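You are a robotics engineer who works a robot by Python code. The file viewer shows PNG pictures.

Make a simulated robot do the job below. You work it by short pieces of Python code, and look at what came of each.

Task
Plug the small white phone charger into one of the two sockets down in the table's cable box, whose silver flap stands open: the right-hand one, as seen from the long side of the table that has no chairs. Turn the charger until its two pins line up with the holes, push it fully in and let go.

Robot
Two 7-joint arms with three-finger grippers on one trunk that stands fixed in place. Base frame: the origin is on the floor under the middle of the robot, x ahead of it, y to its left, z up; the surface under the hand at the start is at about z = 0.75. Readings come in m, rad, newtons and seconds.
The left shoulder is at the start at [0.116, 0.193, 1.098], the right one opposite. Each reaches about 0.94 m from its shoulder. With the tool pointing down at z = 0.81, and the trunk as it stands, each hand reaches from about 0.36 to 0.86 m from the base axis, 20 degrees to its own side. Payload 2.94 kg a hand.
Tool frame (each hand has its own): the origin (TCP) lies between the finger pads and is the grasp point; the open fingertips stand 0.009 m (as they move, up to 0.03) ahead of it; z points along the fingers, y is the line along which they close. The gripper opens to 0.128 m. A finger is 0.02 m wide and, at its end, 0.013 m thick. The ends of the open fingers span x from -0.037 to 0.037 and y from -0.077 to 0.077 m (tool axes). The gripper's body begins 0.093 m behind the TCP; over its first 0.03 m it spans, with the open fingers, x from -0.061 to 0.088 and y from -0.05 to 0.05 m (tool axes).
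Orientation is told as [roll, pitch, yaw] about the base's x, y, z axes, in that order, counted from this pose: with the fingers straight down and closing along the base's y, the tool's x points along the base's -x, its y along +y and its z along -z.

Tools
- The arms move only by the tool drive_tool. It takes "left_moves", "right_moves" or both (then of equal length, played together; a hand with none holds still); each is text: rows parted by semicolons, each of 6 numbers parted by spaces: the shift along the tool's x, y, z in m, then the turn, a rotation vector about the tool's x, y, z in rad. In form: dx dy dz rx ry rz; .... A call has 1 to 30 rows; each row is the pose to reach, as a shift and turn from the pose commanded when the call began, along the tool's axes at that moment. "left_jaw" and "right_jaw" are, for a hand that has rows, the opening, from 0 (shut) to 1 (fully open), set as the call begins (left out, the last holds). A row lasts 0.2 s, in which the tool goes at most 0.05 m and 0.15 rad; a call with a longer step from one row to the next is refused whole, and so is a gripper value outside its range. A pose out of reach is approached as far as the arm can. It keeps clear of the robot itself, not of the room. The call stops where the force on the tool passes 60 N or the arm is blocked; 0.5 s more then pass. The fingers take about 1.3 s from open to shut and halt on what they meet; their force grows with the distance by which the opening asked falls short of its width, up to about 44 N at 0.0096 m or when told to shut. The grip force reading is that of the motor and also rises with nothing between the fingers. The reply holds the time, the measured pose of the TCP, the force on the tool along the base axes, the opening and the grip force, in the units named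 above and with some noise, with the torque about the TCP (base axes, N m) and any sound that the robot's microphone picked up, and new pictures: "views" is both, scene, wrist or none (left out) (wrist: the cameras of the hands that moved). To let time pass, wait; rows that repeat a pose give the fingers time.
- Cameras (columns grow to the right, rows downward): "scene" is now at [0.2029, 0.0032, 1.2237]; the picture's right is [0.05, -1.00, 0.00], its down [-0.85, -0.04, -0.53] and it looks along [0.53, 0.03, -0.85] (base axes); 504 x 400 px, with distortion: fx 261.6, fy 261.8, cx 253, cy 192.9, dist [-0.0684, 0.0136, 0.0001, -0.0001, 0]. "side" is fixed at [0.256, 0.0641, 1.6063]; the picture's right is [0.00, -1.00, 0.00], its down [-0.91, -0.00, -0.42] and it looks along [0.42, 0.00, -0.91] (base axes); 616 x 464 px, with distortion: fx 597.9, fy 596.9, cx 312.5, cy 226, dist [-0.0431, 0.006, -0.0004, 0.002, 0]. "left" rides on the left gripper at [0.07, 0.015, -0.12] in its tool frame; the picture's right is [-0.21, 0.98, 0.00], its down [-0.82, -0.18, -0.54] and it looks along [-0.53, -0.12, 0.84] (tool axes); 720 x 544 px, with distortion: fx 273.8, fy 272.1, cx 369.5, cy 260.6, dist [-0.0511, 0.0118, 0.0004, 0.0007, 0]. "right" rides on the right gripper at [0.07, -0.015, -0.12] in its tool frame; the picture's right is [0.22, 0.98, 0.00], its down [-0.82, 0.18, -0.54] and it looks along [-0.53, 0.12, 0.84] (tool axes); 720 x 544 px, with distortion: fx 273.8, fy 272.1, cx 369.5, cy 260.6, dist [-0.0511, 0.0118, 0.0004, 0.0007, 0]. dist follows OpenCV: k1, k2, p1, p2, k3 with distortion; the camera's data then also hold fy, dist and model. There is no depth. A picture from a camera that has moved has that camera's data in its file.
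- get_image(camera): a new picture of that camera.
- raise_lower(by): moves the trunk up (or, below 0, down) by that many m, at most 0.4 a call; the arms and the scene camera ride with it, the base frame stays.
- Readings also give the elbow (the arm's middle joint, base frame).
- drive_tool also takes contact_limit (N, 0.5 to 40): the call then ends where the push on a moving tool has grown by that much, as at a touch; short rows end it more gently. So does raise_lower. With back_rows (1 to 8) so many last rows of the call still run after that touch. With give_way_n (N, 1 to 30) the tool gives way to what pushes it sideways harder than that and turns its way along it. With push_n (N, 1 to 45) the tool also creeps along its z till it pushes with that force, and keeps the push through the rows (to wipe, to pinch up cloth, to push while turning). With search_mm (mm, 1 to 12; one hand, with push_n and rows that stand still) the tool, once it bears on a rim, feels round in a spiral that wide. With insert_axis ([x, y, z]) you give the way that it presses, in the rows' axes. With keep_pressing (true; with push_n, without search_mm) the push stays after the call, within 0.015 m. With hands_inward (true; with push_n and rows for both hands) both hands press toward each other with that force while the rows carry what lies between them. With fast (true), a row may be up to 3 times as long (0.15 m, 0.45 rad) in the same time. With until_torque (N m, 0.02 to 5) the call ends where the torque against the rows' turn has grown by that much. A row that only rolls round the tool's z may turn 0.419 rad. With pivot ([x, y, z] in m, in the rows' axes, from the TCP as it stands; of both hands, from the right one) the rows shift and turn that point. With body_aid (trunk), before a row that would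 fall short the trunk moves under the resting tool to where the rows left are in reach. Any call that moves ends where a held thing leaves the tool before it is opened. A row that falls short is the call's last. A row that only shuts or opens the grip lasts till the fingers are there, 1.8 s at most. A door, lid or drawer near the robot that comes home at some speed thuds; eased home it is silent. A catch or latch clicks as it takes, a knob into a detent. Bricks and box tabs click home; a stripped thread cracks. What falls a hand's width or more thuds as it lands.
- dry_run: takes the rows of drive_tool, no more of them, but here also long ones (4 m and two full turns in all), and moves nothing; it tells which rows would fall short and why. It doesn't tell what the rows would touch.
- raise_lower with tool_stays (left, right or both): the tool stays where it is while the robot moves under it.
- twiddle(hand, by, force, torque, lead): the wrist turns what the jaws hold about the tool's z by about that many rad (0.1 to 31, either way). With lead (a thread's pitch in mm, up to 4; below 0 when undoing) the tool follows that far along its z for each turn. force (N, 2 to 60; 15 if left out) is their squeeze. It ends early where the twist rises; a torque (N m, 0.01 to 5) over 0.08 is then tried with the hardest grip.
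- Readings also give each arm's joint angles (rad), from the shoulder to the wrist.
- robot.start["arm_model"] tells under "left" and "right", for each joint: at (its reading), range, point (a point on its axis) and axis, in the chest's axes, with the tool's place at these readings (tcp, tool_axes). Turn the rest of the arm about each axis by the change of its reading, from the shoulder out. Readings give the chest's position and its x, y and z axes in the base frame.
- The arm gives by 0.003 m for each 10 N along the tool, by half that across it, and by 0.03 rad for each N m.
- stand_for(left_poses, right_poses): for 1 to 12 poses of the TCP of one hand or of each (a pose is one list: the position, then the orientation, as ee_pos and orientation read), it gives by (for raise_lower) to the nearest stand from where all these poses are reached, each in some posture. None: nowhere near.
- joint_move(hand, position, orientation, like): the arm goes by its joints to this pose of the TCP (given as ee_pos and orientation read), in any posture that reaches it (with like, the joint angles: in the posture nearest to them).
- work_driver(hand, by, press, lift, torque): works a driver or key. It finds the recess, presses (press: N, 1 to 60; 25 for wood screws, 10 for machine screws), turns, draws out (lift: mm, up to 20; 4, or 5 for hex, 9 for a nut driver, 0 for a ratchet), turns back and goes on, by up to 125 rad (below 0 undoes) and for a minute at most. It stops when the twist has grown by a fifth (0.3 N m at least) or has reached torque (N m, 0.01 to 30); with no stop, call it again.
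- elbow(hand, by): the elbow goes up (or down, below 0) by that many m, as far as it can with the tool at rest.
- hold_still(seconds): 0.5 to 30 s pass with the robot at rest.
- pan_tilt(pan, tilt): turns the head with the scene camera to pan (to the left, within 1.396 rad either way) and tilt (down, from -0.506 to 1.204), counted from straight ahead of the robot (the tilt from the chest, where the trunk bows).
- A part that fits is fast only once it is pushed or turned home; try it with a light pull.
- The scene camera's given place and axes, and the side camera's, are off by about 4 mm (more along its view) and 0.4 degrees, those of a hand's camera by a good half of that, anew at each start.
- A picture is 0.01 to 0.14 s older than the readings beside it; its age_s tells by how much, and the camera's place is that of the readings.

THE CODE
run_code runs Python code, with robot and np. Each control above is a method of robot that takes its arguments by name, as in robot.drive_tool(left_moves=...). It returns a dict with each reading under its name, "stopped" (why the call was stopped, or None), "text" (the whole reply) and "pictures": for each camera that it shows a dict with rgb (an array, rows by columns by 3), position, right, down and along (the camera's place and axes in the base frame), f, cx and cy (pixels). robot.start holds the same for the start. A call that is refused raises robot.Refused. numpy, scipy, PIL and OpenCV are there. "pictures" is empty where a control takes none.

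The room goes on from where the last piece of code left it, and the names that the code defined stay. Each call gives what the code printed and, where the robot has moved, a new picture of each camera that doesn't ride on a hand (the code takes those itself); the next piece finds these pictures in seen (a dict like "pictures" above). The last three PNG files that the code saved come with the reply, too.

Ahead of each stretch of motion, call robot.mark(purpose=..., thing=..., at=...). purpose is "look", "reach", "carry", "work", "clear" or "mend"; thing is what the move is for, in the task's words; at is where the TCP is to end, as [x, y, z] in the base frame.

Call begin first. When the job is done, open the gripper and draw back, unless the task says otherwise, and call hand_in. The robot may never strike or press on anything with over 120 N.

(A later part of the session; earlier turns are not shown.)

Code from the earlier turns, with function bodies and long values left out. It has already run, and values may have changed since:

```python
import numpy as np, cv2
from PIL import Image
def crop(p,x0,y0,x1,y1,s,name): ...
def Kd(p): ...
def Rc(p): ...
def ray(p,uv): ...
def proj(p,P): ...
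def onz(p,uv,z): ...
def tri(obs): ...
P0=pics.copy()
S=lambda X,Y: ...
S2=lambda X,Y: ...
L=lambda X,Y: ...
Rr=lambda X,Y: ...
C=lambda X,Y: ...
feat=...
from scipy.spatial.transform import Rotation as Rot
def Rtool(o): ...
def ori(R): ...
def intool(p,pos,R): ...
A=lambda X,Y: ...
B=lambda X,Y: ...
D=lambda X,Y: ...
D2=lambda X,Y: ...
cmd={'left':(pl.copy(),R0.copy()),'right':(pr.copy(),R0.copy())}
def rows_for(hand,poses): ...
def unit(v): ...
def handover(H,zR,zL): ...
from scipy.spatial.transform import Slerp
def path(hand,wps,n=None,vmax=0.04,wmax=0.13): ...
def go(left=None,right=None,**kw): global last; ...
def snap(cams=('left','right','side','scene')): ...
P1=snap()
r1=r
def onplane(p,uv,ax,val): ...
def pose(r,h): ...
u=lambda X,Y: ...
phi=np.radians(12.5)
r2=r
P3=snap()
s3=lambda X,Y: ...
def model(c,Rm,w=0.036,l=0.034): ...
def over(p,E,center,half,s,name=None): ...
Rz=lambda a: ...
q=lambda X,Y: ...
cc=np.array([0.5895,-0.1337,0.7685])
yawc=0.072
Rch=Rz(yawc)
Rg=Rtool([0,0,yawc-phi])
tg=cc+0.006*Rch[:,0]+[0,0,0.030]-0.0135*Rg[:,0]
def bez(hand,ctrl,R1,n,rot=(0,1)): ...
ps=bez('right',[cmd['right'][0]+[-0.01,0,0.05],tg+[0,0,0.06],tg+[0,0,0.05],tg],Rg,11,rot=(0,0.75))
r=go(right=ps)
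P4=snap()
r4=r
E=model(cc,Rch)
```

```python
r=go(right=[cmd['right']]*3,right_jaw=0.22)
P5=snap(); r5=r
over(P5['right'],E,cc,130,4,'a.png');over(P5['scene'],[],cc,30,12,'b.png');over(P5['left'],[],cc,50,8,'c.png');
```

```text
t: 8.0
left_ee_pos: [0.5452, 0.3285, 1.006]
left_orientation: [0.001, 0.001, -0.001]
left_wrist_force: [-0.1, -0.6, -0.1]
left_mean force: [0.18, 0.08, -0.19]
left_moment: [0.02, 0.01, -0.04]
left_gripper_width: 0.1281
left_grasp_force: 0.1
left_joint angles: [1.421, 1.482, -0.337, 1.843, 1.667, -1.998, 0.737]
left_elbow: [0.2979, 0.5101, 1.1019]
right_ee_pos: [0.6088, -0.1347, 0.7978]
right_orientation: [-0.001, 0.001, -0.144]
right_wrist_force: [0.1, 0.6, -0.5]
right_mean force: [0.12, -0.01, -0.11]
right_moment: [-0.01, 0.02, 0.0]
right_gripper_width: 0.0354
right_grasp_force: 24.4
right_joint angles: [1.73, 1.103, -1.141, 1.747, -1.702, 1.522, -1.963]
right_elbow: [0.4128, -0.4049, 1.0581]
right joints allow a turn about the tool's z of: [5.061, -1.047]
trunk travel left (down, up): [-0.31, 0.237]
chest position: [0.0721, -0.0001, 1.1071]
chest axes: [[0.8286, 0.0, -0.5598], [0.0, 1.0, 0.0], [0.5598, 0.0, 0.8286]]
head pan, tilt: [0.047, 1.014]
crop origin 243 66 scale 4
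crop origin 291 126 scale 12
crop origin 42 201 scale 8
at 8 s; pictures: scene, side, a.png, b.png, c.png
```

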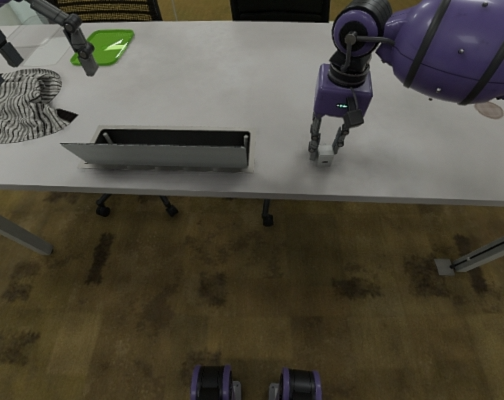

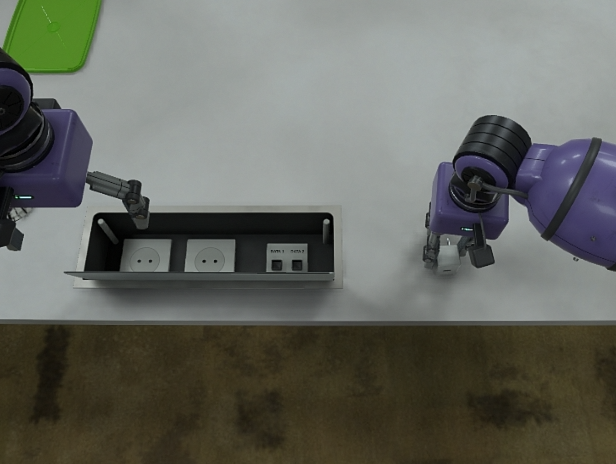

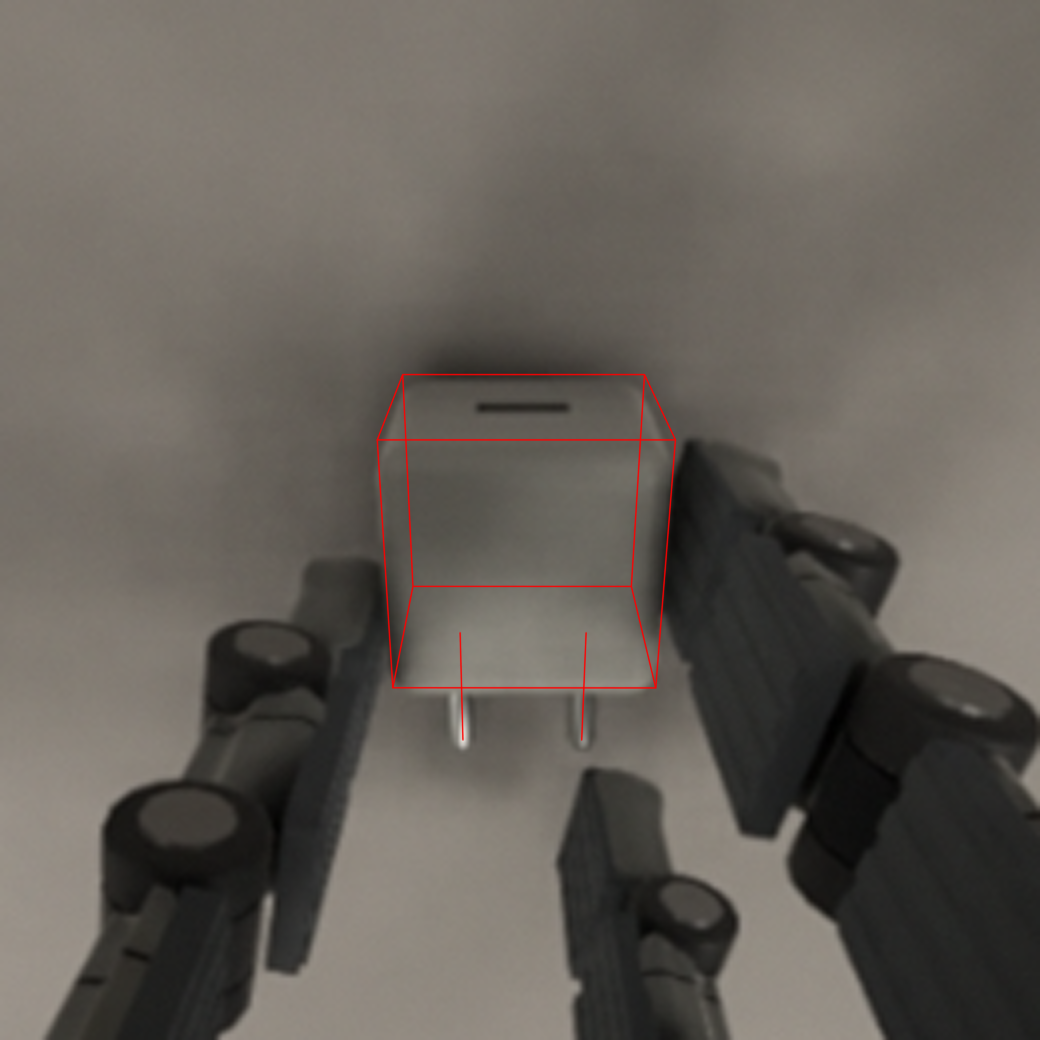

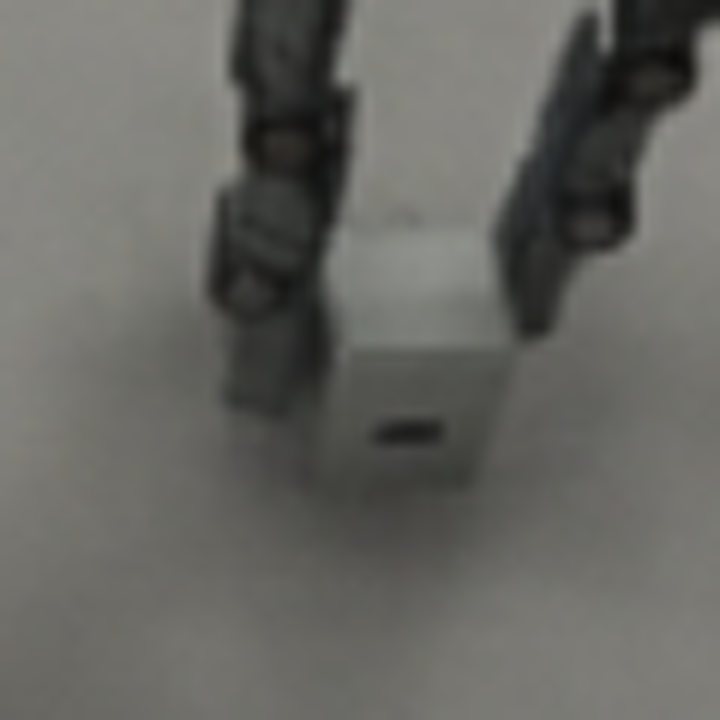

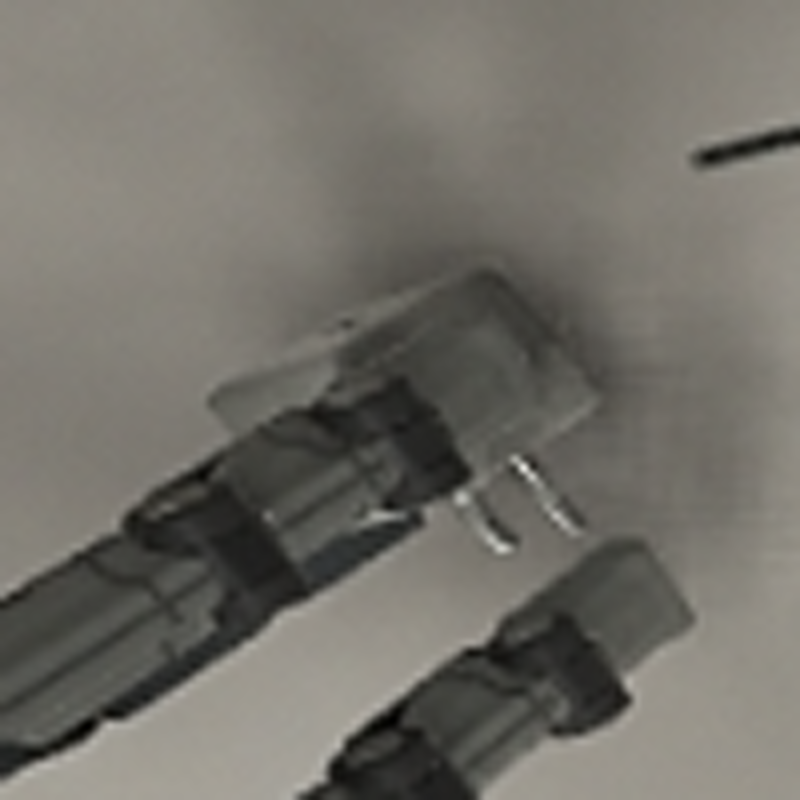

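```python
pR,RR=pose(r5,'right')
cc5=np.array([0.5895,-0.1345,0.7685])
c_inR=RR.T@(cc5-pR); R_inR=RR.T@Rch
print(c_inR)
def left_for(c,Rm,a_tip=0.007,b_off=0.003):
    a,b,cz=Rm.T
    xL=-np.cos(phi)*b+np.sin(phi)*cz; yL=-np.sin(phi)*b-np.cos(phi)*cz
    RL=np.stack([xL,yL,a],1)
    return c+b_off*b+(a_tip-0.0295)*a+0.0135*xL,RL
def right_for(c,Rm):
    R=Rm@R_inR.T; return c-R@c_inR,R
def boxpts(lo,hi,d=0.001):
    g=[np.linspace(l,h,max(2,int((h-l)/d)+1)) for l,h in zip(lo,hi)]
    out=[]
    for ax in range(3):
        gg=list(g); gg[ax]=np.array([lo[ax],hi[ax]]); out.append(np.stack(np.meshgrid(*gg),-1).reshape(-1,3))
    return np.vstack(out)
def handparts(g,camy):
    P={}
    for n,x,s in(('th',0,-1),('f1',.027,1),('f2',-.027,1)):
        f=np.vstack([boxpts([x-.01,g/2,-.04],[x+.01,g/2+.015,.03]),boxpts([x-.011,g/2+.004,-.095],[x+.011,g/2+.022,.004])]); f[:,1]*=s; P[n]=f
    P['body']=boxpts([-.061,-.05,-.18],[.048,.05,-.093],.004)
    P['cam']=boxpts([.045,camy-.02,-.15],[.095,camy+.02,-.1],.004)
    return P
from scipy.spatial import cKDTree
def clearance(L_,gl,R_,gr):
    A_={k:v@L_[1].T+L_[0] for k,v in handparts(gl,.015).items()};B_={k:cKDTree(v@R_[1].T+R_[0]) for k,v in handparts(gr,-.015).items()}
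    o=sorted((round(B_[kb].query(A_[ka],distance_upper_bound=0.04)[0].min(),4),ka,kb) for ka in A_ for kb in B_)
    return o[:4]
zR=unit([0.05,0.71,-0.70]); a_=np.array([0.2,-0.69,-0.69]); a_=unit(a_-a_@zR*zR)
RH=np.stack([a_,np.cross(-zR,a_),-zR],1); H=np.array([0.635,-0.02,0.85])
hR=right_for(H,RH)
for bo in (0.003,0.005):
    hL=left_for(H,RH,b_off=bo)
    print(bo,clearance(hL,.054,hR,.0354)); print(clearance(hL,.0345,hR,.0354)); print(clearance(hL,.0345,hR,.055))
preL=(hL[0]-0.05*a_,hL[1])
psR=bez('right',[cmd['right'][0]+[0,0,0.07],hR[0]+[0,-0.03,0.01],hR[0]],hR[1],20,rot=(0.1,1))
psL=bez('left',[preL[0]-0.08*a_,preL[0]],preL[1],20,rot=(0,0.9))
print(robot.dry_run(left_moves=rows_for('left',psL+[hL]),right_moves=rows_for('right',psR+[hR]))['text'])
allp=np.vstack(list(handparts(.0354,-.015).values()))
print([round((allp@R.T+p)[:,2].min(),3) for p,R in psR])
allp=np.vstack(list(handparts(.1,.015).values()))
print([round((allp@R.T+p)[:,2].min(),3) for p,R in psL])
for i in (13,15,17,19): print(i,clearance(psL[i],.054,psR[i],.0354)[:1])
```

```text
[ 0.0191 -0.0025  0.0293]
0.003 [(np.float64(0.0026), 'th', 'th'), (np.float64(0.0107), 'th', 'f1'), (np.float64(0.0186), 'f1', 'th'), (np.float64(0.0298), 'f2', 'f1')]
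[(np.float64(0.0007), 'th', 'th'), (np.float64(0.0089), 'f1', 'th'), (np.float64(0.0128), 'th', 'f1'), (np.float64(0.0201), 'f2', 'f1')]
[(np.float64(0.0068), 'f1', 'th'), (np.float64(0.0101), 'th', 'th'), (np.float64(0.0223), 'f2', 'f1'), (np.float64(0.0224), 'th', 'f1')]
0.005 [(np.float64(0.0046), 'th', 'th'), (np.float64(0.0087), 'th', 'f1'), (np.float64(0.0182), 'f1', 'th'), (np.float64(0.0294), 'f2', 'f1')]
[(np.float64(0.0026), 'th', 'th'), (np.float64(0.0085), 'f1', 'th'), (np.float64(0.0108), 'th', 'f1'), (np.float64(0.0197), 'f2', 'f1')]
[(np.float64(0.0063), 'f1', 'th'), (np.float64(0.0121), 'th', 'th'), (np.float64(0.0204), 'th', 'f1'), (np.float64(0.0218), 'f2', 'f1')]
right max step 0.008102169233870388 0.11551659804516305
left max step 0.021026868125390494 0.06002218010229899
every row is in reach
[np.float64(0.769), np.float64(0.772), np.float64(0.777), np.float64(0.783), np.float64(0.789), np.float64(0.795), np.float64(0.802), np.float64(0.807), np.float64(0.813), np.float64(0.817), np.float64(0.819), np.float64(0.82), np.float64(0.82), np.float64(0.819), np.float64(0.818), np.float64(0.816), np.float64(0.813), np.float64(0.812), np.float64(0.81), np.float64(0.81)]
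[np.float64(0.975), np.float64(0.972), np.float64(0.968), np.float64(0.961), np.float64(0.953), np.float64(0.945), np.float64(0.937), np.float64(0.928), np.float64(0.92), np.float64(0.911), np.float64(0.903), np.float64(0.894), np.float64(0.885), np.float64(0.875), np.float64(0.865), np.float64(0.854), np.float64(0.845), np.float64(0.838), np.float64(0.834), np.float64(0.832)]
13 [(np.float64(inf), 'body', 'body')]
15 [(np.float64(inf), 'body', 'body')]
17 [(np.float64(inf), 'body', 'body')]
19 [(np.float64(0.0321), 'th', 'f1')]
at 8 s; pictures: scene, side
```

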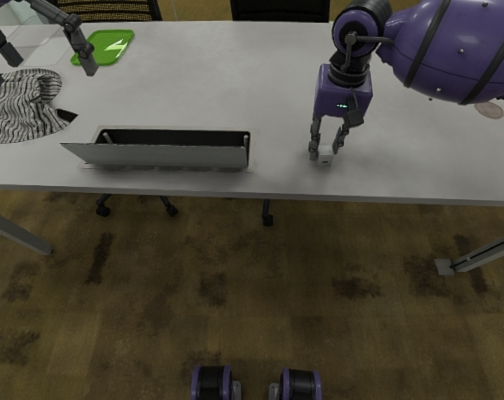

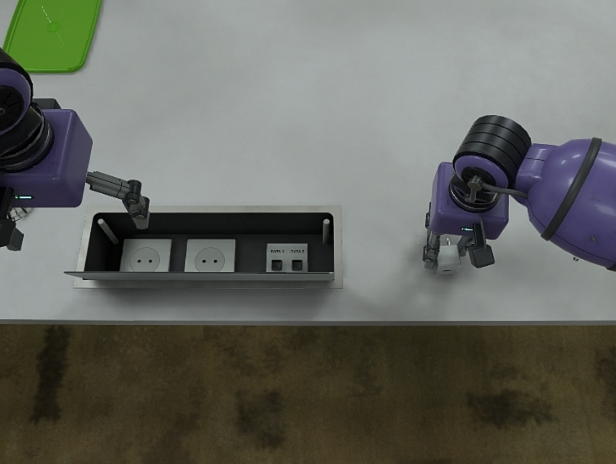

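```python
H=np.array([0.64,-0.02,0.87]); hR=right_for(H,RH); hL=left_for(H,RH,a_tip=0.006,b_off=0.005)
preL=(hL[0]-0.045*a_,hL[1])
psR=bez('right',[cmd['right'][0]+[0,0,0.08],hR[0]+[0,-0.03,0.005],hR[0]],hR[1],18,rot=(0.08,1))
psL=bez('left',[preL[0]-0.08*a_,preL[0]],preL[1],18,rot=(0,0.9))
t=np.linspace(0,1,50); ys=np.linspace(0.033,0.42,150)
flap=np.array([[0.569-0.026*s,y,0.75+0.098*s] for s in t for y in ys]); ftree=cKDTree(flap)
allp=np.vstack(list(handparts(.07,.015).values()))[::7]
dm=min(ftree.query(allp@R.T+p)[0].min() for p,R in psL+[hL]); print('flap clearance',dm)
dr=robot.dry_run(left_moves=rows_for('left',psL+[hL]),right_moves=rows_for('right',psR+[hR]))['text']; print(dr)
assert dm>0.02 and 'every row' in dr
robot.mark(purpose='carry',thing='phone charger (to the left hand)',at=list(hR[0]))
r=go(left=psL,right=psR,left_jaw=0.42)
P6=snap(); r6=r
def ch_from_right(r):
    p,R=pose(r,'right'); return p+R@c_inR,R@R_inR
c6,R6=ch_from_right(r6); E=model(c6,R6)
over(P6['right'],E,c6,150,3,'a.png');over(P6['left'],E,c6,130,4,'b.png');over(P6['side'],E,c6,90,5,'c.png');
```

```text
right max step 0.009867129647153862 0.12585058210550598
left max step 0.023374577215361517 0.06684484517867548
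flap clearance 0.035738382346287
every row is in reach
t: 12.1
left_ee_pos: [0.6178, 0.0238, 0.9182]
left_orientation: [-0.808, -0.017, 0.26]
left_wrist_force: [0.3, -0.4, -0.8]
left_moment: [0.03, 0.0, -0.03]
left_gripper_width: 0.0541
left_grasp_force: 0.0
left_joint angles: [1.351, 1.066, -0.515, 1.909, 1.564, -1.148, 1.199]
left_elbow: [0.3607, 0.4348, 0.9813]
right_ee_pos: [0.6416, -0.0561, 0.8774]
right_orientation: [0.033, 0.794, -1.588]
right_wrist_force: [-0.5, 0.2, -0.4]
right_moment: [-0.02, 0.0, 0.05]
right_gripper_width: 0.0354
right_grasp_force: 24.7
right_joint angles: [1.538, 1.187, -0.878, 1.67, -1.182, 1.031, -0.887]
right_elbow: [0.3726, -0.444, 1.0331]
left joints allow a turn about the tool's z of: [4.189, -1.745]
right joints allow a turn about the tool's z of: [0.698, -2.094]
trunk travel left (down, up): [-0.31, 0.237]
chest position: [0.0721, -0.0001, 1.1066]
chest axes: [[0.8284, 0.0, -0.5601], [0.0, 1.0, 0.0], [0.5601, 0.0, 0.8284]]
head pan, tilt: [0.047, 1.014]
crop origin 224 49 scale 3
crop origin 242 82 scale 4
crop origin 284 108 scale 5
at 12 s; pictures: scene, side, a.png, b.png, c.png
```

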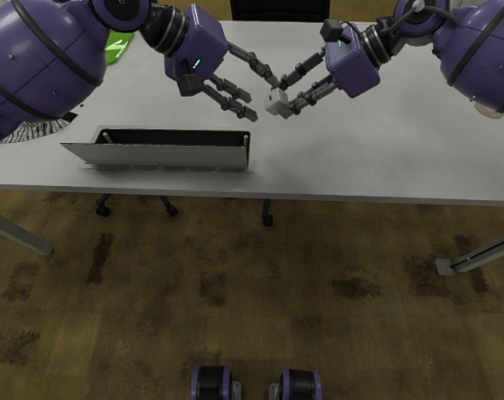

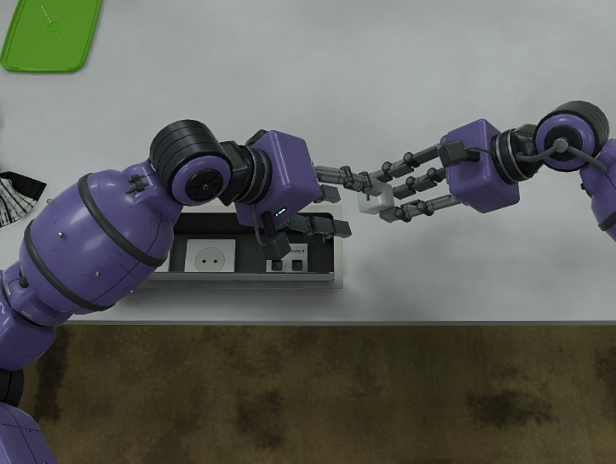

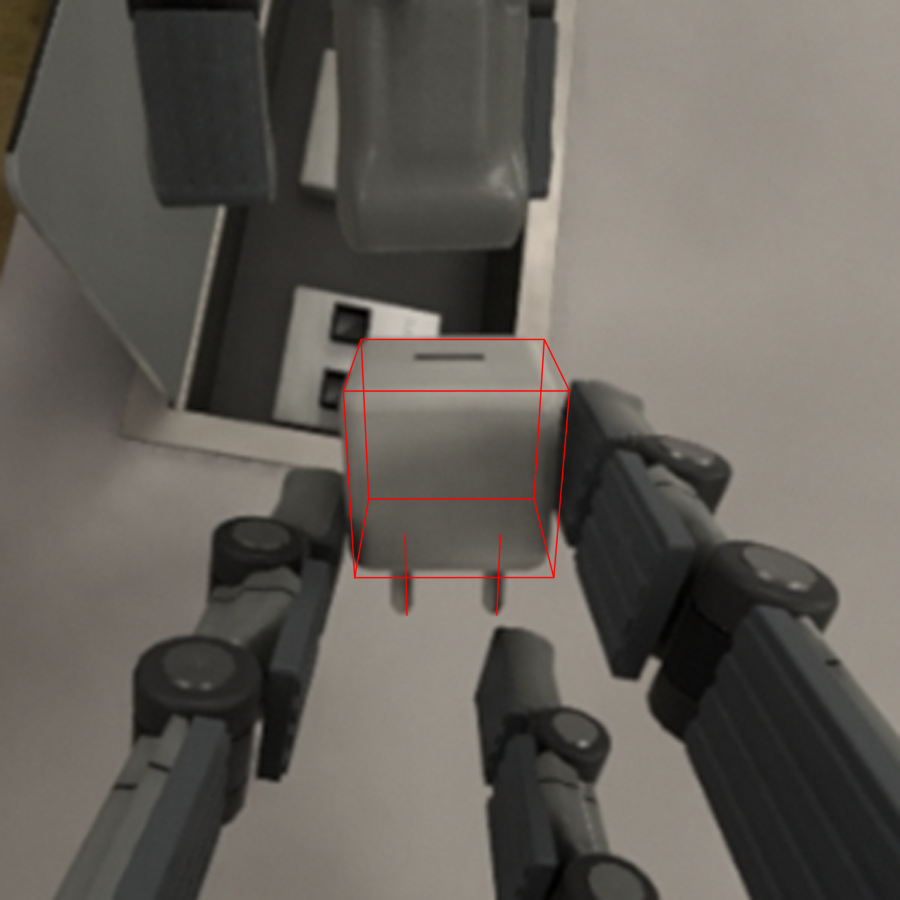

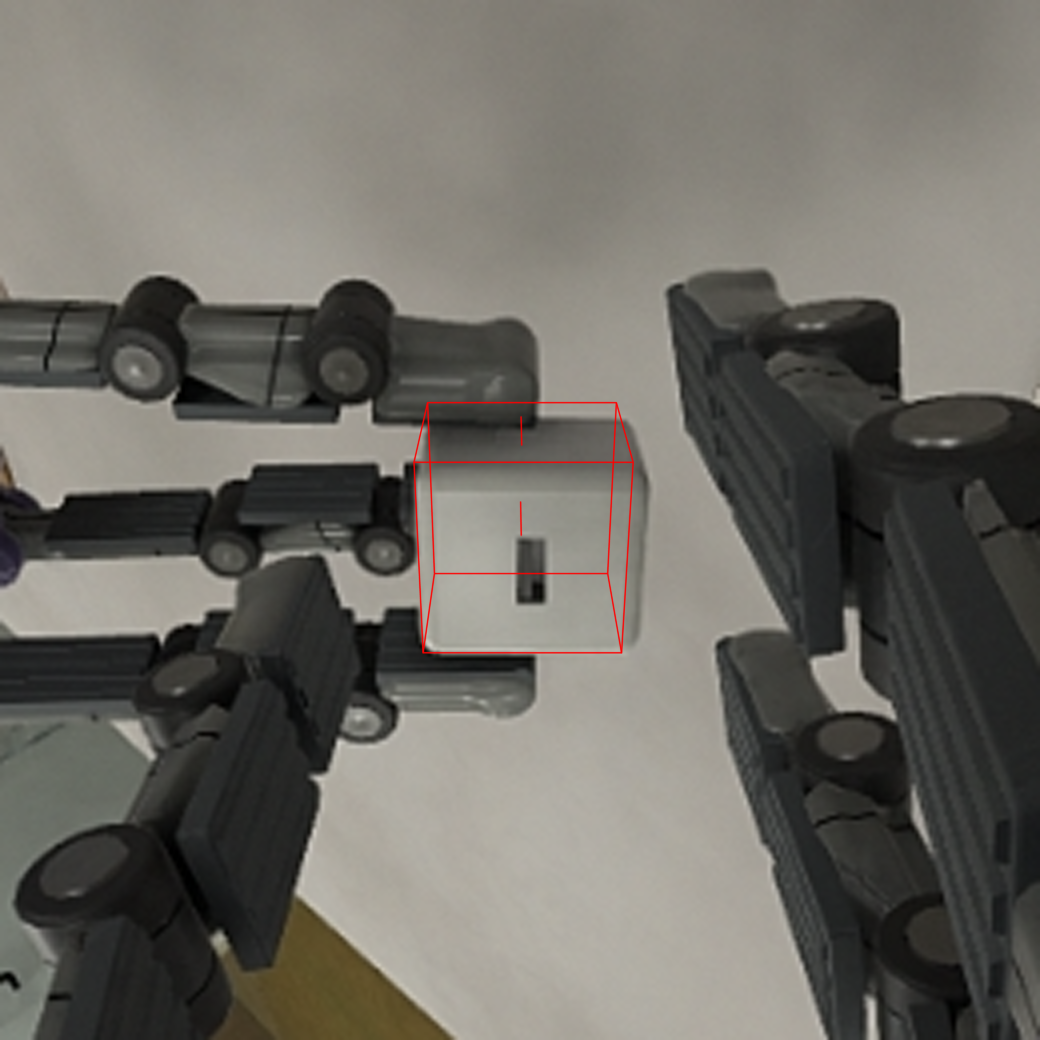

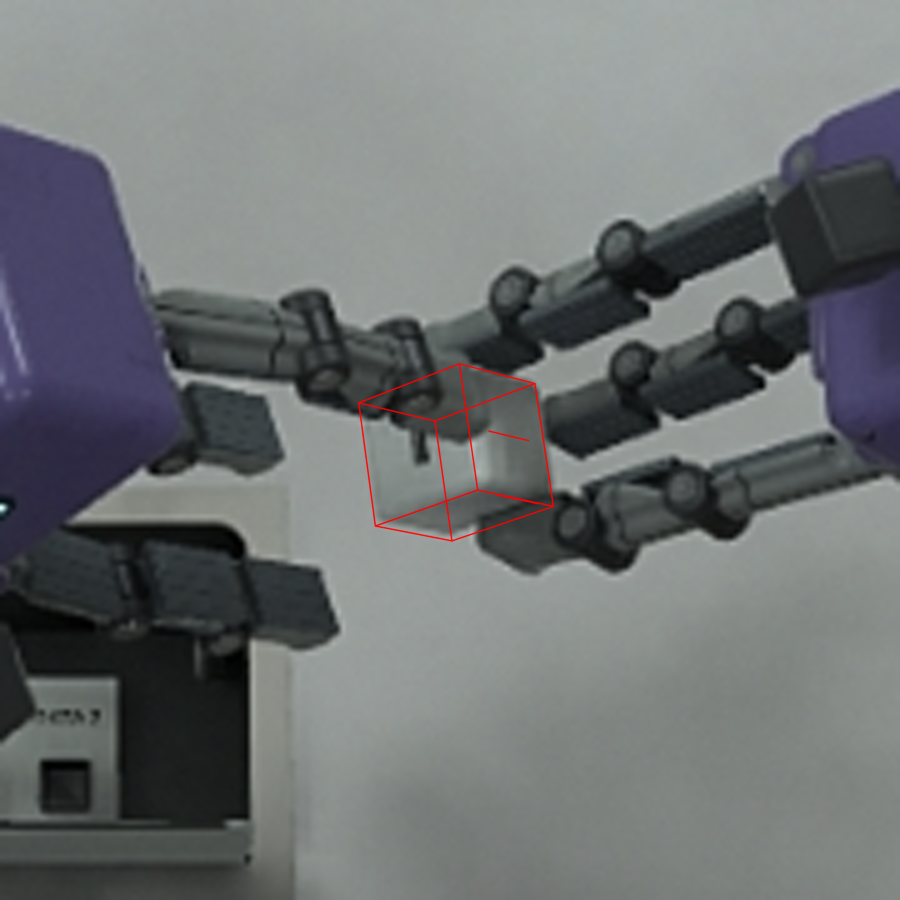

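```python
from scipy.optimize import least_squares
READ={'0':robot.start,'1':r1,'3':r2,'4':r4,'5':r5,'6':r6}
PIC={'0':P0,'1':P1,'3':P3,'4':P4,'5':P5,'6':P6}
OBS=[]  # (frame, cam, kind, name, uv, sigma)
def add(fr,cam,o,s,d,sig=0.5):
    for k,(X,Y) in d.items(): OBS.append((fr,cam,k,np.array([o[0]+X/s-.5,o[1]+Y/s-.5]),sig))
for k in ['Rs_hole_r','Rs_hole_l','Ls_hole_r','Ls_hole_l','post_r','post_l','frame_far_l','frame_far_r','frame_near_l','frame_near_r']:
    for p,uv in feat[k]:
        cam=[c for c in P0 if P0[c] is p][0]; OBS.append(('0',cam,k,uv,0.25 if 'hole' in k else 0.5))
add('1','right',(0,0),2,{'Rs_hole_r':(1330,374),'Rs_hole_l':(1356,381),'frame_near_r':(1203,78),'frame_far_r':(1003,456),'post_r':(1072,411)})
add('3','right',(0,0),2,{'frame_far_r':(1120,408),'post_r':(1212,324)})
add('6','right',(224,49),3,{'frame_near_r':(122,437),'right.th.3':(259,535),'right.th.2':(196,665),'right.f1.3':(686,453),'right.f1.2':(771,574),'right.f2.3':(572,731)},0.7)
add('6','left',(242,82),4,{'right.th.2':(135,369),'right.th.3':(345,371),'right.f2.2':(229,551),'right.f2.3':(385,552),'right.f1.3':(363,718),'left.th.3':(186,675),'left.th.2':(82,866),'left.f1.3':(820,317),'left.f1.2':(965,423),'left.f2.3':(849,744)},0.6)
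add('6','side',(284,108),5,{'right.f1.3':(511,290),'right.f1.2':(620,246),'right.f2.3':(631,364),'right.f2.2':(738,321),'right.th.3':(570,521),'right.th.2':(685,489),'left.th.2':(324,377),'left.th.3':(421,397)})
add('1','right',(180,130),3,{'right.th.3':(324,280),'right.th.2':(238,407),'right.f1.3':(888,227),'right.f1.2':(1002,347),'right.f2.3':(763,497),'right.f2.2':(818,659)},0.6)
add('0','right',(50,180),2,{'right.f1.3':(1045,125),'right.f2.3':(916,307),'right.f1.2':(1200,243),'right.th.3':(262,96),'right.th.2':(111,206)},0.8)
add('0','left',(460,110),4,{'left.f1.3':(442,168),'left.f2.3':(362,672),'left.f1.2':(856,297)},0.7)
add('0','left',(110,120),4,{'left.th.3':(368,676)},0.7)
add('0','side',(456,50),5,{'right.f1.3':(145,937),'right.f2.3':(114,692),'right.f1.2':(190,860),'right.f2.2':(157,600)})
add('0','side',(50,180),4,{'left.th.2':(331,82),'left.th.3':(362,146)})
CAMS=['left','right','side','scene']
def corr(p,e):
    q=dict(p); R=Rc(p); q['position']=p['position']+R@e[:3]; R2=R@Rot.from_rotvec(e[3:]).as_matrix()
    q['right'],q['down'],q['along']=R2.T; return q
def cap(fp,g,f,j):
    y1,z1,l1,l2,d,xc,xf=fp
    y=g/2+d; z=z1+np.sqrt(l1**2-(y-y1)**2)+(l2 if j=='3' else 0)
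    return np.array([{'th':0,'f1':xf,'f2':-xf}[f]+xc,-y if f=='th' else y,z])
def BA(verbose=True):
    names=sorted({o[2] for o in OBS if '.' not in o[2]})
    X0={n:tri([(PIC[o[0]][o[1]],o[3]) for o in OBS if o[2]==n])[0] for n in names}
    fr=sorted({(o[0],o[1]) for o in OBS if o[1] in('left','right')})
    fp0=np.array([0.03,-0.095,0.058,0.036,0.0135,0.011,0.027])
    x0=np.r_[np.zeros(24),fp0,np.zeros(6*len(fr)),np.concatenate([X0[n] for n in names])]
    def unp(x):
        return {c:x[6*i:6*i+6] for i,c in enumerate(CAMS)},x[24:31],{f:x[31+6*i:37+6*i] for i,f in enumerate(fr)},{n:x[31+6*len(fr)+3*i:][:3] for i,n in enumerate(names)}
    def res(x,raw=False):
        ce,fp,fe,X=unp(x); out=[]; cache={}
        for f,c,n,uv,s in OBS:
            if (f,c) not in cache: cache[f,c]=corr(PIC[f][c],ce[c]+fe.get((f,c),0))
            if '.' in n:
                h,fi,j=n.split('.'); p,R=pose(READ[f],h); Pw=p+R@cap(fp,READ[f][h+'_gripper_width'],fi,j)
            else: Pw=X[n]
            out.append((proj(cache[f,c],Pw)[0]-uv)/(1 if raw else s))
        if raw: return out
        for c in CAMS:
            k=0.55 if c in('left','right') else 1
            out.append(ce[c]/(k*np.array([.003,.003,.005,.006,.006,.006])))
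        for f in fr: out.append(fe[f]/np.array([.0003]*3+[.001]*3))
        out.append((fp-fp0)/np.array([.01,.01,.01,.01,.005,.002,.0004]))
        return np.concatenate(out)
    s=least_squares(res,x0,x_scale=0.001,method='lm')
    ce,fp,fe,X=unp(s.x); sd=np.sqrt(np.diag(np.linalg.inv(s.jac.T@s.jac))); sce,sfp,_,sX=unp(sd)
    print('chi2',2*s.cost,len(OBS)*2)
    for c in CAMS: print(c,ce[c],sce[c])
    print('fp',fp)
    for n in names: print(n,X[n],sX[n])
    for o,e in zip(OBS,res(s.x,True)):
        if np.abs(e).max()>1.0: print(o[:3],e)
    return ce,fp,X
ce,fp,XS=BA()
```

```text
chi2 325.46495204763266 166
left [-0.0008  0.0004  0.0016  0.0041  0.0025 -0.0045] [0.0003 0.0004 0.0007 0.0015 0.0017 0.0014]
right [ 0.0007 -0.0008  0.0019 -0.0016  0.0005 -0.0029] [0.0003 0.0003 0.0006 0.0015 0.0014 0.0012]
side [ 0.0008  0.0014 -0.003   0.0007 -0.003  -0.0026] [0.001  0.001  0.0008 0.0013 0.0013 0.001 ]
scene [-0.0021  0.0015  0.0046 -0.0011  0.0007  0.0042] [0.0022 0.0023 0.0024 0.0037 0.0035 0.0029]
fp [ 0.0227 -0.1186  0.0798  0.0367  0.0127  0.0103  0.027 ]
Ls_hole_l [0.6255 0.3616 0.6685] [0.0007 0.0007 0.0015]
Ls_hole_r [0.6256 0.3423 0.6685] [0.0007 0.0007 0.0015]
Rs_hole_l [0.625  0.2509 0.6698] [0.0005 0.0006 0.0011]
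Rs_hole_r [0.6252 0.2315 0.6703] [0.0005 0.0006 0.0011]
frame_far_l [0.6912 0.4346 0.7464] [0.0019 0.0014 0.0032]
frame_far_r [0.6917 0.0213 0.749 ] [0.0006 0.0007 0.0013]
frame_near_l [0.5503 0.4341 0.7452] [0.001  0.0012 0.0029]
frame_near_r [0.551  0.0218 0.7478] [0.0004 0.0005 0.001 ]
post_l [0.6663 0.4104 0.741 ] [0.001  0.0009 0.0017]
post_r [0.6659 0.0454 0.7424] [0.0004 0.0005 0.001 ]
('6', 'right', 'right.th.3') [-1.1085 -0.0137]
('6', 'right', 'right.th.2') [0.7718 1.8827]
('6', 'right', 'right.f1.2') [ 1.1285 -0.2773]
('6', 'right', 'right.f2.3') [ 1.4484 -0.0094]
('6', 'left', 'right.th.2') [ 0.3046 -1.2471]
('6', 'left', 'right.th.3') [ 0.5006 -1.8644]
('6', 'left', 'right.f2.2') [-0.6393  1.0977]
('6', 'left', 'left.th.2') [1.5169 1.2191]
('6', 'left', 'left.f1.3') [ 1.6793 -0.9704]
('6', 'left', 'left.f1.2') [-3.9006  0.0563]
('1', 'right', 'right.th.3') [-0.6894 -1.288 ]
('1', 'right', 'right.th.2') [0.9686 1.0425]
('1', 'right', 'right.f1.3') [ 0.5788 -1.5137]
('1', 'right', 'right.f2.2') [-1.1679  0.8307]
('0', 'right', 'right.f1.2') [-1.222   0.8889]
('0', 'right', 'right.th.3') [-0.4677 -1.6046]
('0', 'left', 'left.f1.3') [2.0568 0.2402]
('0', 'left', 'left.th.3') [-0.3171 -1.4882]
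at 12 s; pictures: none, as the robot has not moved
```

```python
def cap(fp,g,f,j):
    y1,z1,l1,l2,d,xc,xf,d3,xc3=fp
    y=g/2+d; z=z1+np.sqrt(l1**2-(y-y1)**2)
    if j=='3': z+=l2; y+=d3; xc=xc+xc3
    return np.array([{'th':0,'f1':xf,'f2':-xf}[f]+xc,-y if f=='th' else y,z])
def BA():
    names=sorted({o[2] for o in OBS if '.' not in o[2]})
    X0={n:tri([(PIC[o[0]][o[1]],o[3]) for o in OBS if o[2]==n])[0] for n in names}
    fr=sorted({(o[0],o[1]) for o in OBS if o[1] in('left','right')}|{(o[0],o[2].split('.')[0]) for o in OBS if '.' in o[2]})
    ld=sorted({o[2] for o in OBS if '.' in o[2] and READ[o[0]][o[2].split('.')[0]+'_grasp_force']>5})
    fp0=np.array([0.03,-0.1,0.062,0.036,0.0135,0.011,0.027,0,0])
    x0=np.r_[np.zeros(24),fp0,np.zeros(6*len(fr)),np.concatenate([X0[n] for n in names]),np.zeros(len(ld))]
    def unp(x):
        return {c:x[6*i:6*i+6] for i,c in enumerate(CAMS)},x[24:33],{f:x[33+6*i:39+6*i] for i,f in enumerate(fr)},{n:x[33+6*len(fr)+3*i:][:3] for i,n in enumerate(names)},dict(zip(ld,x[len(x)-len(ld):]))
    def res(x,raw=False):
        ce,fp,fe,X,dl=unp(x); out=[]; cache={}
        for f,c,n,uv,s in OBS:
            own=n.startswith(c+'.')
            if (f,c,own) not in cache: cache[f,c,own]=corr(PIC[f][c],ce[c]+(0 if own else fe.get((f,c),0)))
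            if '.' in n:
                h,fi,j=n.split('.'); p,R=pose(READ[f],h); q=cap(fp,READ[f][h+'_gripper_width'],fi,j)
                if READ[f][h+'_grasp_force']>5: q[1]+=dl[n]
                Pw=p+R@q+(0 if own else fe[f,h][:3])
            else: Pw=X[n]
            out.append((proj(cache[f,c,own],Pw)[0]-uv)/(1 if raw else s))
        if raw: return out
        for c in CAMS:
            k=0.55 if c in('left','right') else 1
            out.append(ce[c]/(k*np.array([.003,.003,.005,.006,.006,.006])))
        for f in fr: out.append(fe[f]/np.array([.0003]*3+[.001]*3))
        out.append((fp-fp0)/np.array([.01,.01,.01,.01,.005,.002,.0004,.002,.002]))
        out.append(np.array(list(dl.values()))/0.002)
        return np.concatenate(out)
    s=least_squares(res,x0,x_scale=0.001,method='lm')
    ce,fp,fe,X,dl=unp(s.x); sd=np.sqrt(np.diag(np.linalg.inv(s.jac.T@s.jac))); sce,sfp,_,sX,_=unp(sd)
    print('chi2',2*s.cost,len(OBS)*2)
    for c in CAMS: print(c,ce[c],sce[c])
    print('fp',fp,{k:round(float(v),4) for k,v in dl.items()})
    for n in names: print(n,X[n],sX[n])
    for o,e in zip(OBS,res(s.x,True)):
        if np.abs(e).max()>1.0: print(o[:3],e)
    return ce,fp,X
ce,fp,XS=BA()
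for f in '016':
    for h in('left','right'):
        q=intool(PIC[f][h],*pose(READ[f],h)); print(f,h,q['position'],q['along'],q['right'])
Q6={c:corr(P6[c],ce[c]) for c in CAMS}
over(Q6['right'],E,c6,60,8,'a.png');over(Q6['left'],E,c6,50,9,'b.png');over(Q6['scene'],E,c6,25,16,'c.png');
```

```text
chi2 308.4370981044341 166
left [-0.002  -0.0002 -0.0024  0.0042  0.0067 -0.0018] [0.0003 0.0004 0.0006 0.0017 0.0017 0.0013]
right [ 0.     -0.0019 -0.0009 -0.0032  0.0022 -0.0027] [0.0002 0.0004 0.0006 0.0017 0.0015 0.0011]
side [ 0.0022  0.0017 -0.0018 -0.0001 -0.0054 -0.0019] [0.0012 0.0011 0.001  0.0014 0.0016 0.0012]
scene [-0.002   0.0018  0.0031 -0.0013 -0.0007  0.005 ] [0.0022 0.0023 0.0024 0.0037 0.0035 0.0029]
fp [ 0.0172 -0.1335  0.0952  0.0362  0.0143  0.0117  0.0273 -0.0012  0.0001] {'right.f1.2': -0.004, 'right.f1.3': -0.0032, 'right.f2.2': -0.0043, 'right.f2.3': -0.0035, 'right.th.2': -0.0013, 'right.th.3': -0.0015}
Ls_hole_l [0.623  0.3614 0.6721] [0.0008 0.0008 0.0016]
Ls_hole_r [0.6231 0.3422 0.672 ] [0.0008 0.0007 0.0015]
Rs_hole_l [0.6227 0.2511 0.6729] [0.0006 0.0006 0.0012]
Rs_hole_r [0.6229 0.2316 0.6734] [0.0006 0.0006 0.0011]
frame_far_l [0.689  0.4343 0.7487] [0.002  0.0014 0.0033]
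frame_far_r [0.6902 0.0222 0.7501] [0.0007 0.0007 0.0013]
frame_near_l [0.5481 0.4336 0.7481] [0.0011 0.0012 0.003 ]
frame_near_r [0.5489 0.0222 0.7498] [0.0005 0.0005 0.001 ]
post_l [0.6635 0.4097 0.7446] [0.001  0.001  0.0017]
post_r [0.6639 0.0458 0.7443] [0.0005 0.0006 0.001 ]
('6', 'right', 'right.th.3') [0.2839 2.0049]
('6', 'right', 'right.th.2') [0.1464 3.1506]
('6', 'right', 'right.f1.3') [-0.5344  1.8117]
('6', 'right', 'right.f2.3') [-0.2493  1.3345]
('6', 'left', 'right.th.2') [ 0.7365 -1.1945]
('6', 'left', 'left.f1.2') [-3.941  -0.9537]
('6', 'left', 'left.f2.3') [-0.9414 -1.5495]
('1', 'right', 'right.th.3') [-0.7785 -1.326 ]
('1', 'right', 'right.th.2') [-1.6099 -0.5835]
('1', 'right', 'right.f1.3') [ 0.3988 -1.5541]
('1', 'right', 'right.f1.2') [ 1.124  -1.0774]
('0', 'right', 'right.th.3') [ 1.3863 -1.2418]
('0', 'right', 'right.th.2') [ 0.5976 -1.124 ]
('0', 'left', 'left.f1.3') [2.5622 1.9451]
('0', 'left', 'left.f1.2') [1.5418 1.2142]
('0', 'left', 'left.th.3') [ 3.3931 -0.5843]
0 left [ 0.0694  0.0138 -0.1193] [-0.5302 -0.1163  0.84  ] [-0.2128  0.9771  0.0009]
0 right [ 0.0705 -0.0146 -0.1203] [-0.5276  0.1165  0.8414] [ 0.2153  0.9766 -0.0002]
1 left [ 0.0694  0.0137 -0.1193] [-0.5304 -0.116   0.8399] [-0.2129  0.9771  0.0005]
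1 right [ 0.0697 -0.0151 -0.1209] [-0.5273  0.1189  0.8413] [ 0.2162  0.9763 -0.0025]
6 left [ 0.0688  0.0153 -0.1212] [-0.5285 -0.1154  0.841 ] [-0.2153  0.9766 -0.0012]
6 right [ 0.0715 -0.0173 -0.1192] [-0.5283  0.1173  0.8409] [ 0.2139  0.9769 -0.0019]
crop origin 314 142 scale 8
crop origin 322 164 scale 9
crop origin 251 76 scale 16
at 12 s; pictures: a.png, b.png, c.png
```

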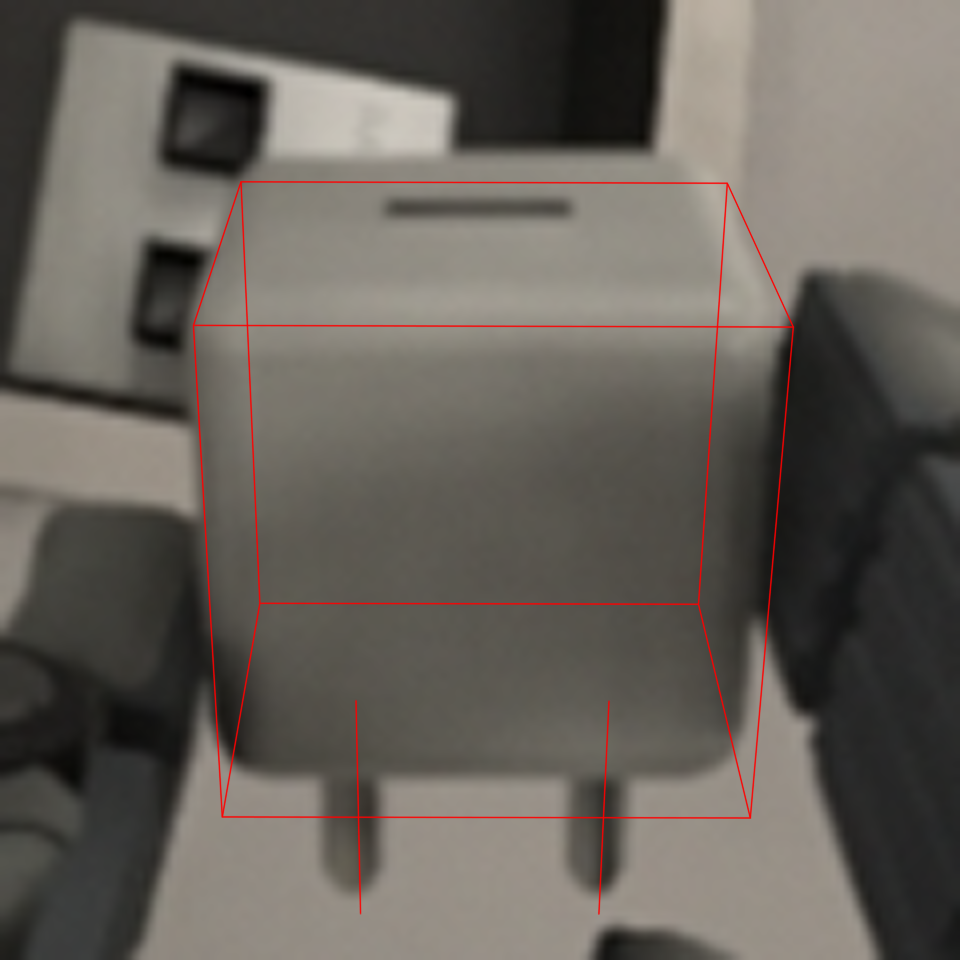

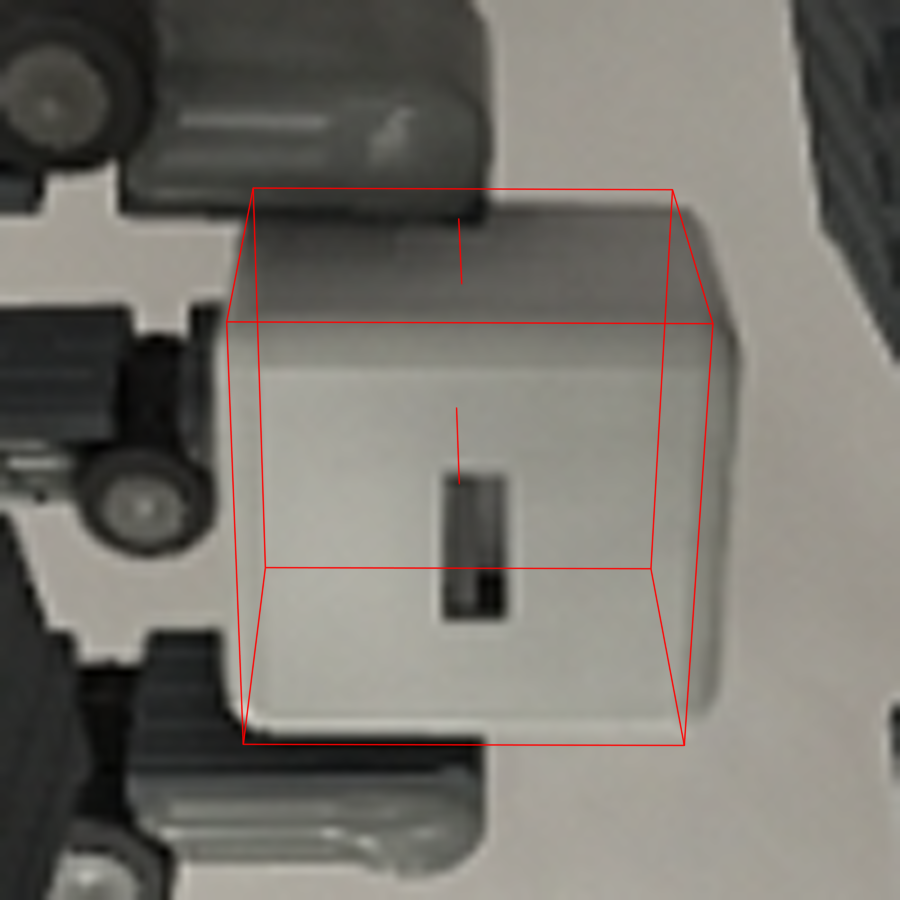

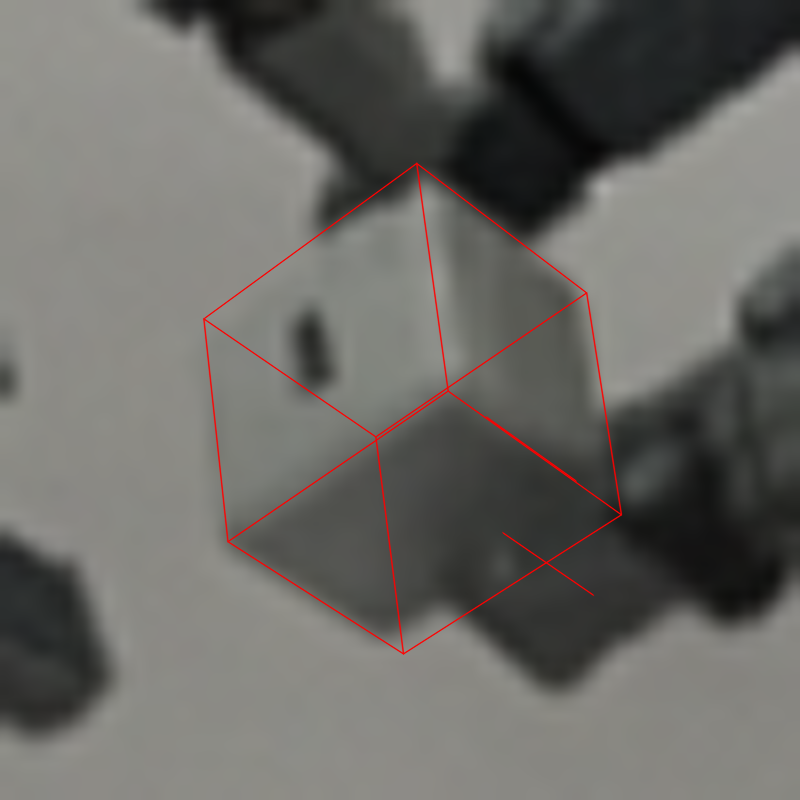

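```python
for i in range(3):
    for h in('left','right'):
        g=robot.get_image(camera=h); p=g['pictures'][h]
        print(h,p['position'],p['along'],P6[h]['position'],g.get(h+'_ee_pos'))
print(g['text'])
for f in '013456':
    for h in('left','right'):
        p,R=pose(READ[f],h); nom=p+R@np.array([.07,.015 if h=='left' else -.015,-.12]); print(f,h,PIC[f][h]['position']-nom,R.T@(PIC[f][h]['position']-nom))
print(cmd['left'][0],ori(cmd['left'][1]),cmd['right'][0],ori(cmd['right'][1]))
```

```text
left [0.5249 0.1007 0.9897] [ 0.6956 -0.5266 -0.4886] [0.5249 0.1007 0.9897] None
right [ 0.6198 -0.0902  1.0115] [ 0.1489  0.2238 -0.9632] [ 0.6198 -0.0902  1.0115] None
left [0.5249 0.1007 0.9897] [ 0.6956 -0.5266 -0.4886] [0.5249 0.1007 0.9897] None
right [ 0.6198 -0.0902  1.0115] [ 0.1489  0.2238 -0.9632] [ 0.6198 -0.0902  1.0115] None
left [0.5249 0.1007 0.9897] [ 0.6956 -0.5266 -0.4886] [0.5249 0.1007 0.9897] None
right [ 0.6198 -0.0902  1.0115] [ 0.1489  0.2238 -0.9632] [ 0.6198 -0.0902  1.0115] None
taken
0 left [ 0.0006 -0.0012 -0.0007] [-0.0006 -0.0012  0.0007]
0 right [-0.0005  0.0004  0.0003] [ 0.0005  0.0004 -0.0003]
1 left [ 0.0006 -0.0013 -0.0007] [-0.0006 -0.0013  0.0007]
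1 right [ 0.0003 -0.0001  0.0009] [-0.0003 -0.0001 -0.0009]
3 left [ 0.0006 -0.0012 -0.0006] [-0.0006 -0.0012  0.0006]
3 right [ 0.0004 -0.0006  0.0017] [-0.0006 -0.0005 -0.0017]
4 left [ 0.0007 -0.0013 -0.0006] [-0.0007 -0.0013  0.0006]
4 right [-0.0008  0.0001  0.0017] [ 0.0008 -0.     -0.0017]
5 left [ 0.0006 -0.0012 -0.0007] [-0.0006 -0.0012  0.0007]
5 right [-0.0008  0.0001  0.0016] [ 0.0008 -0.     -0.0016]
6 left [0.0009 0.0014 0.0006] [-0.0012  0.0003 -0.0012]
6 right [-0.0022  0.0017  0.0005] [ 0.0015 -0.0023  0.0008]
[0.6181 0.0247 0.9179] [-0.8084 -0.0215  0.2605] [ 0.6408 -0.0544  0.877 ] [ 0.0352  0.7941 -1.5903]
at 12 s; pictures: none, as the robot has not moved
```

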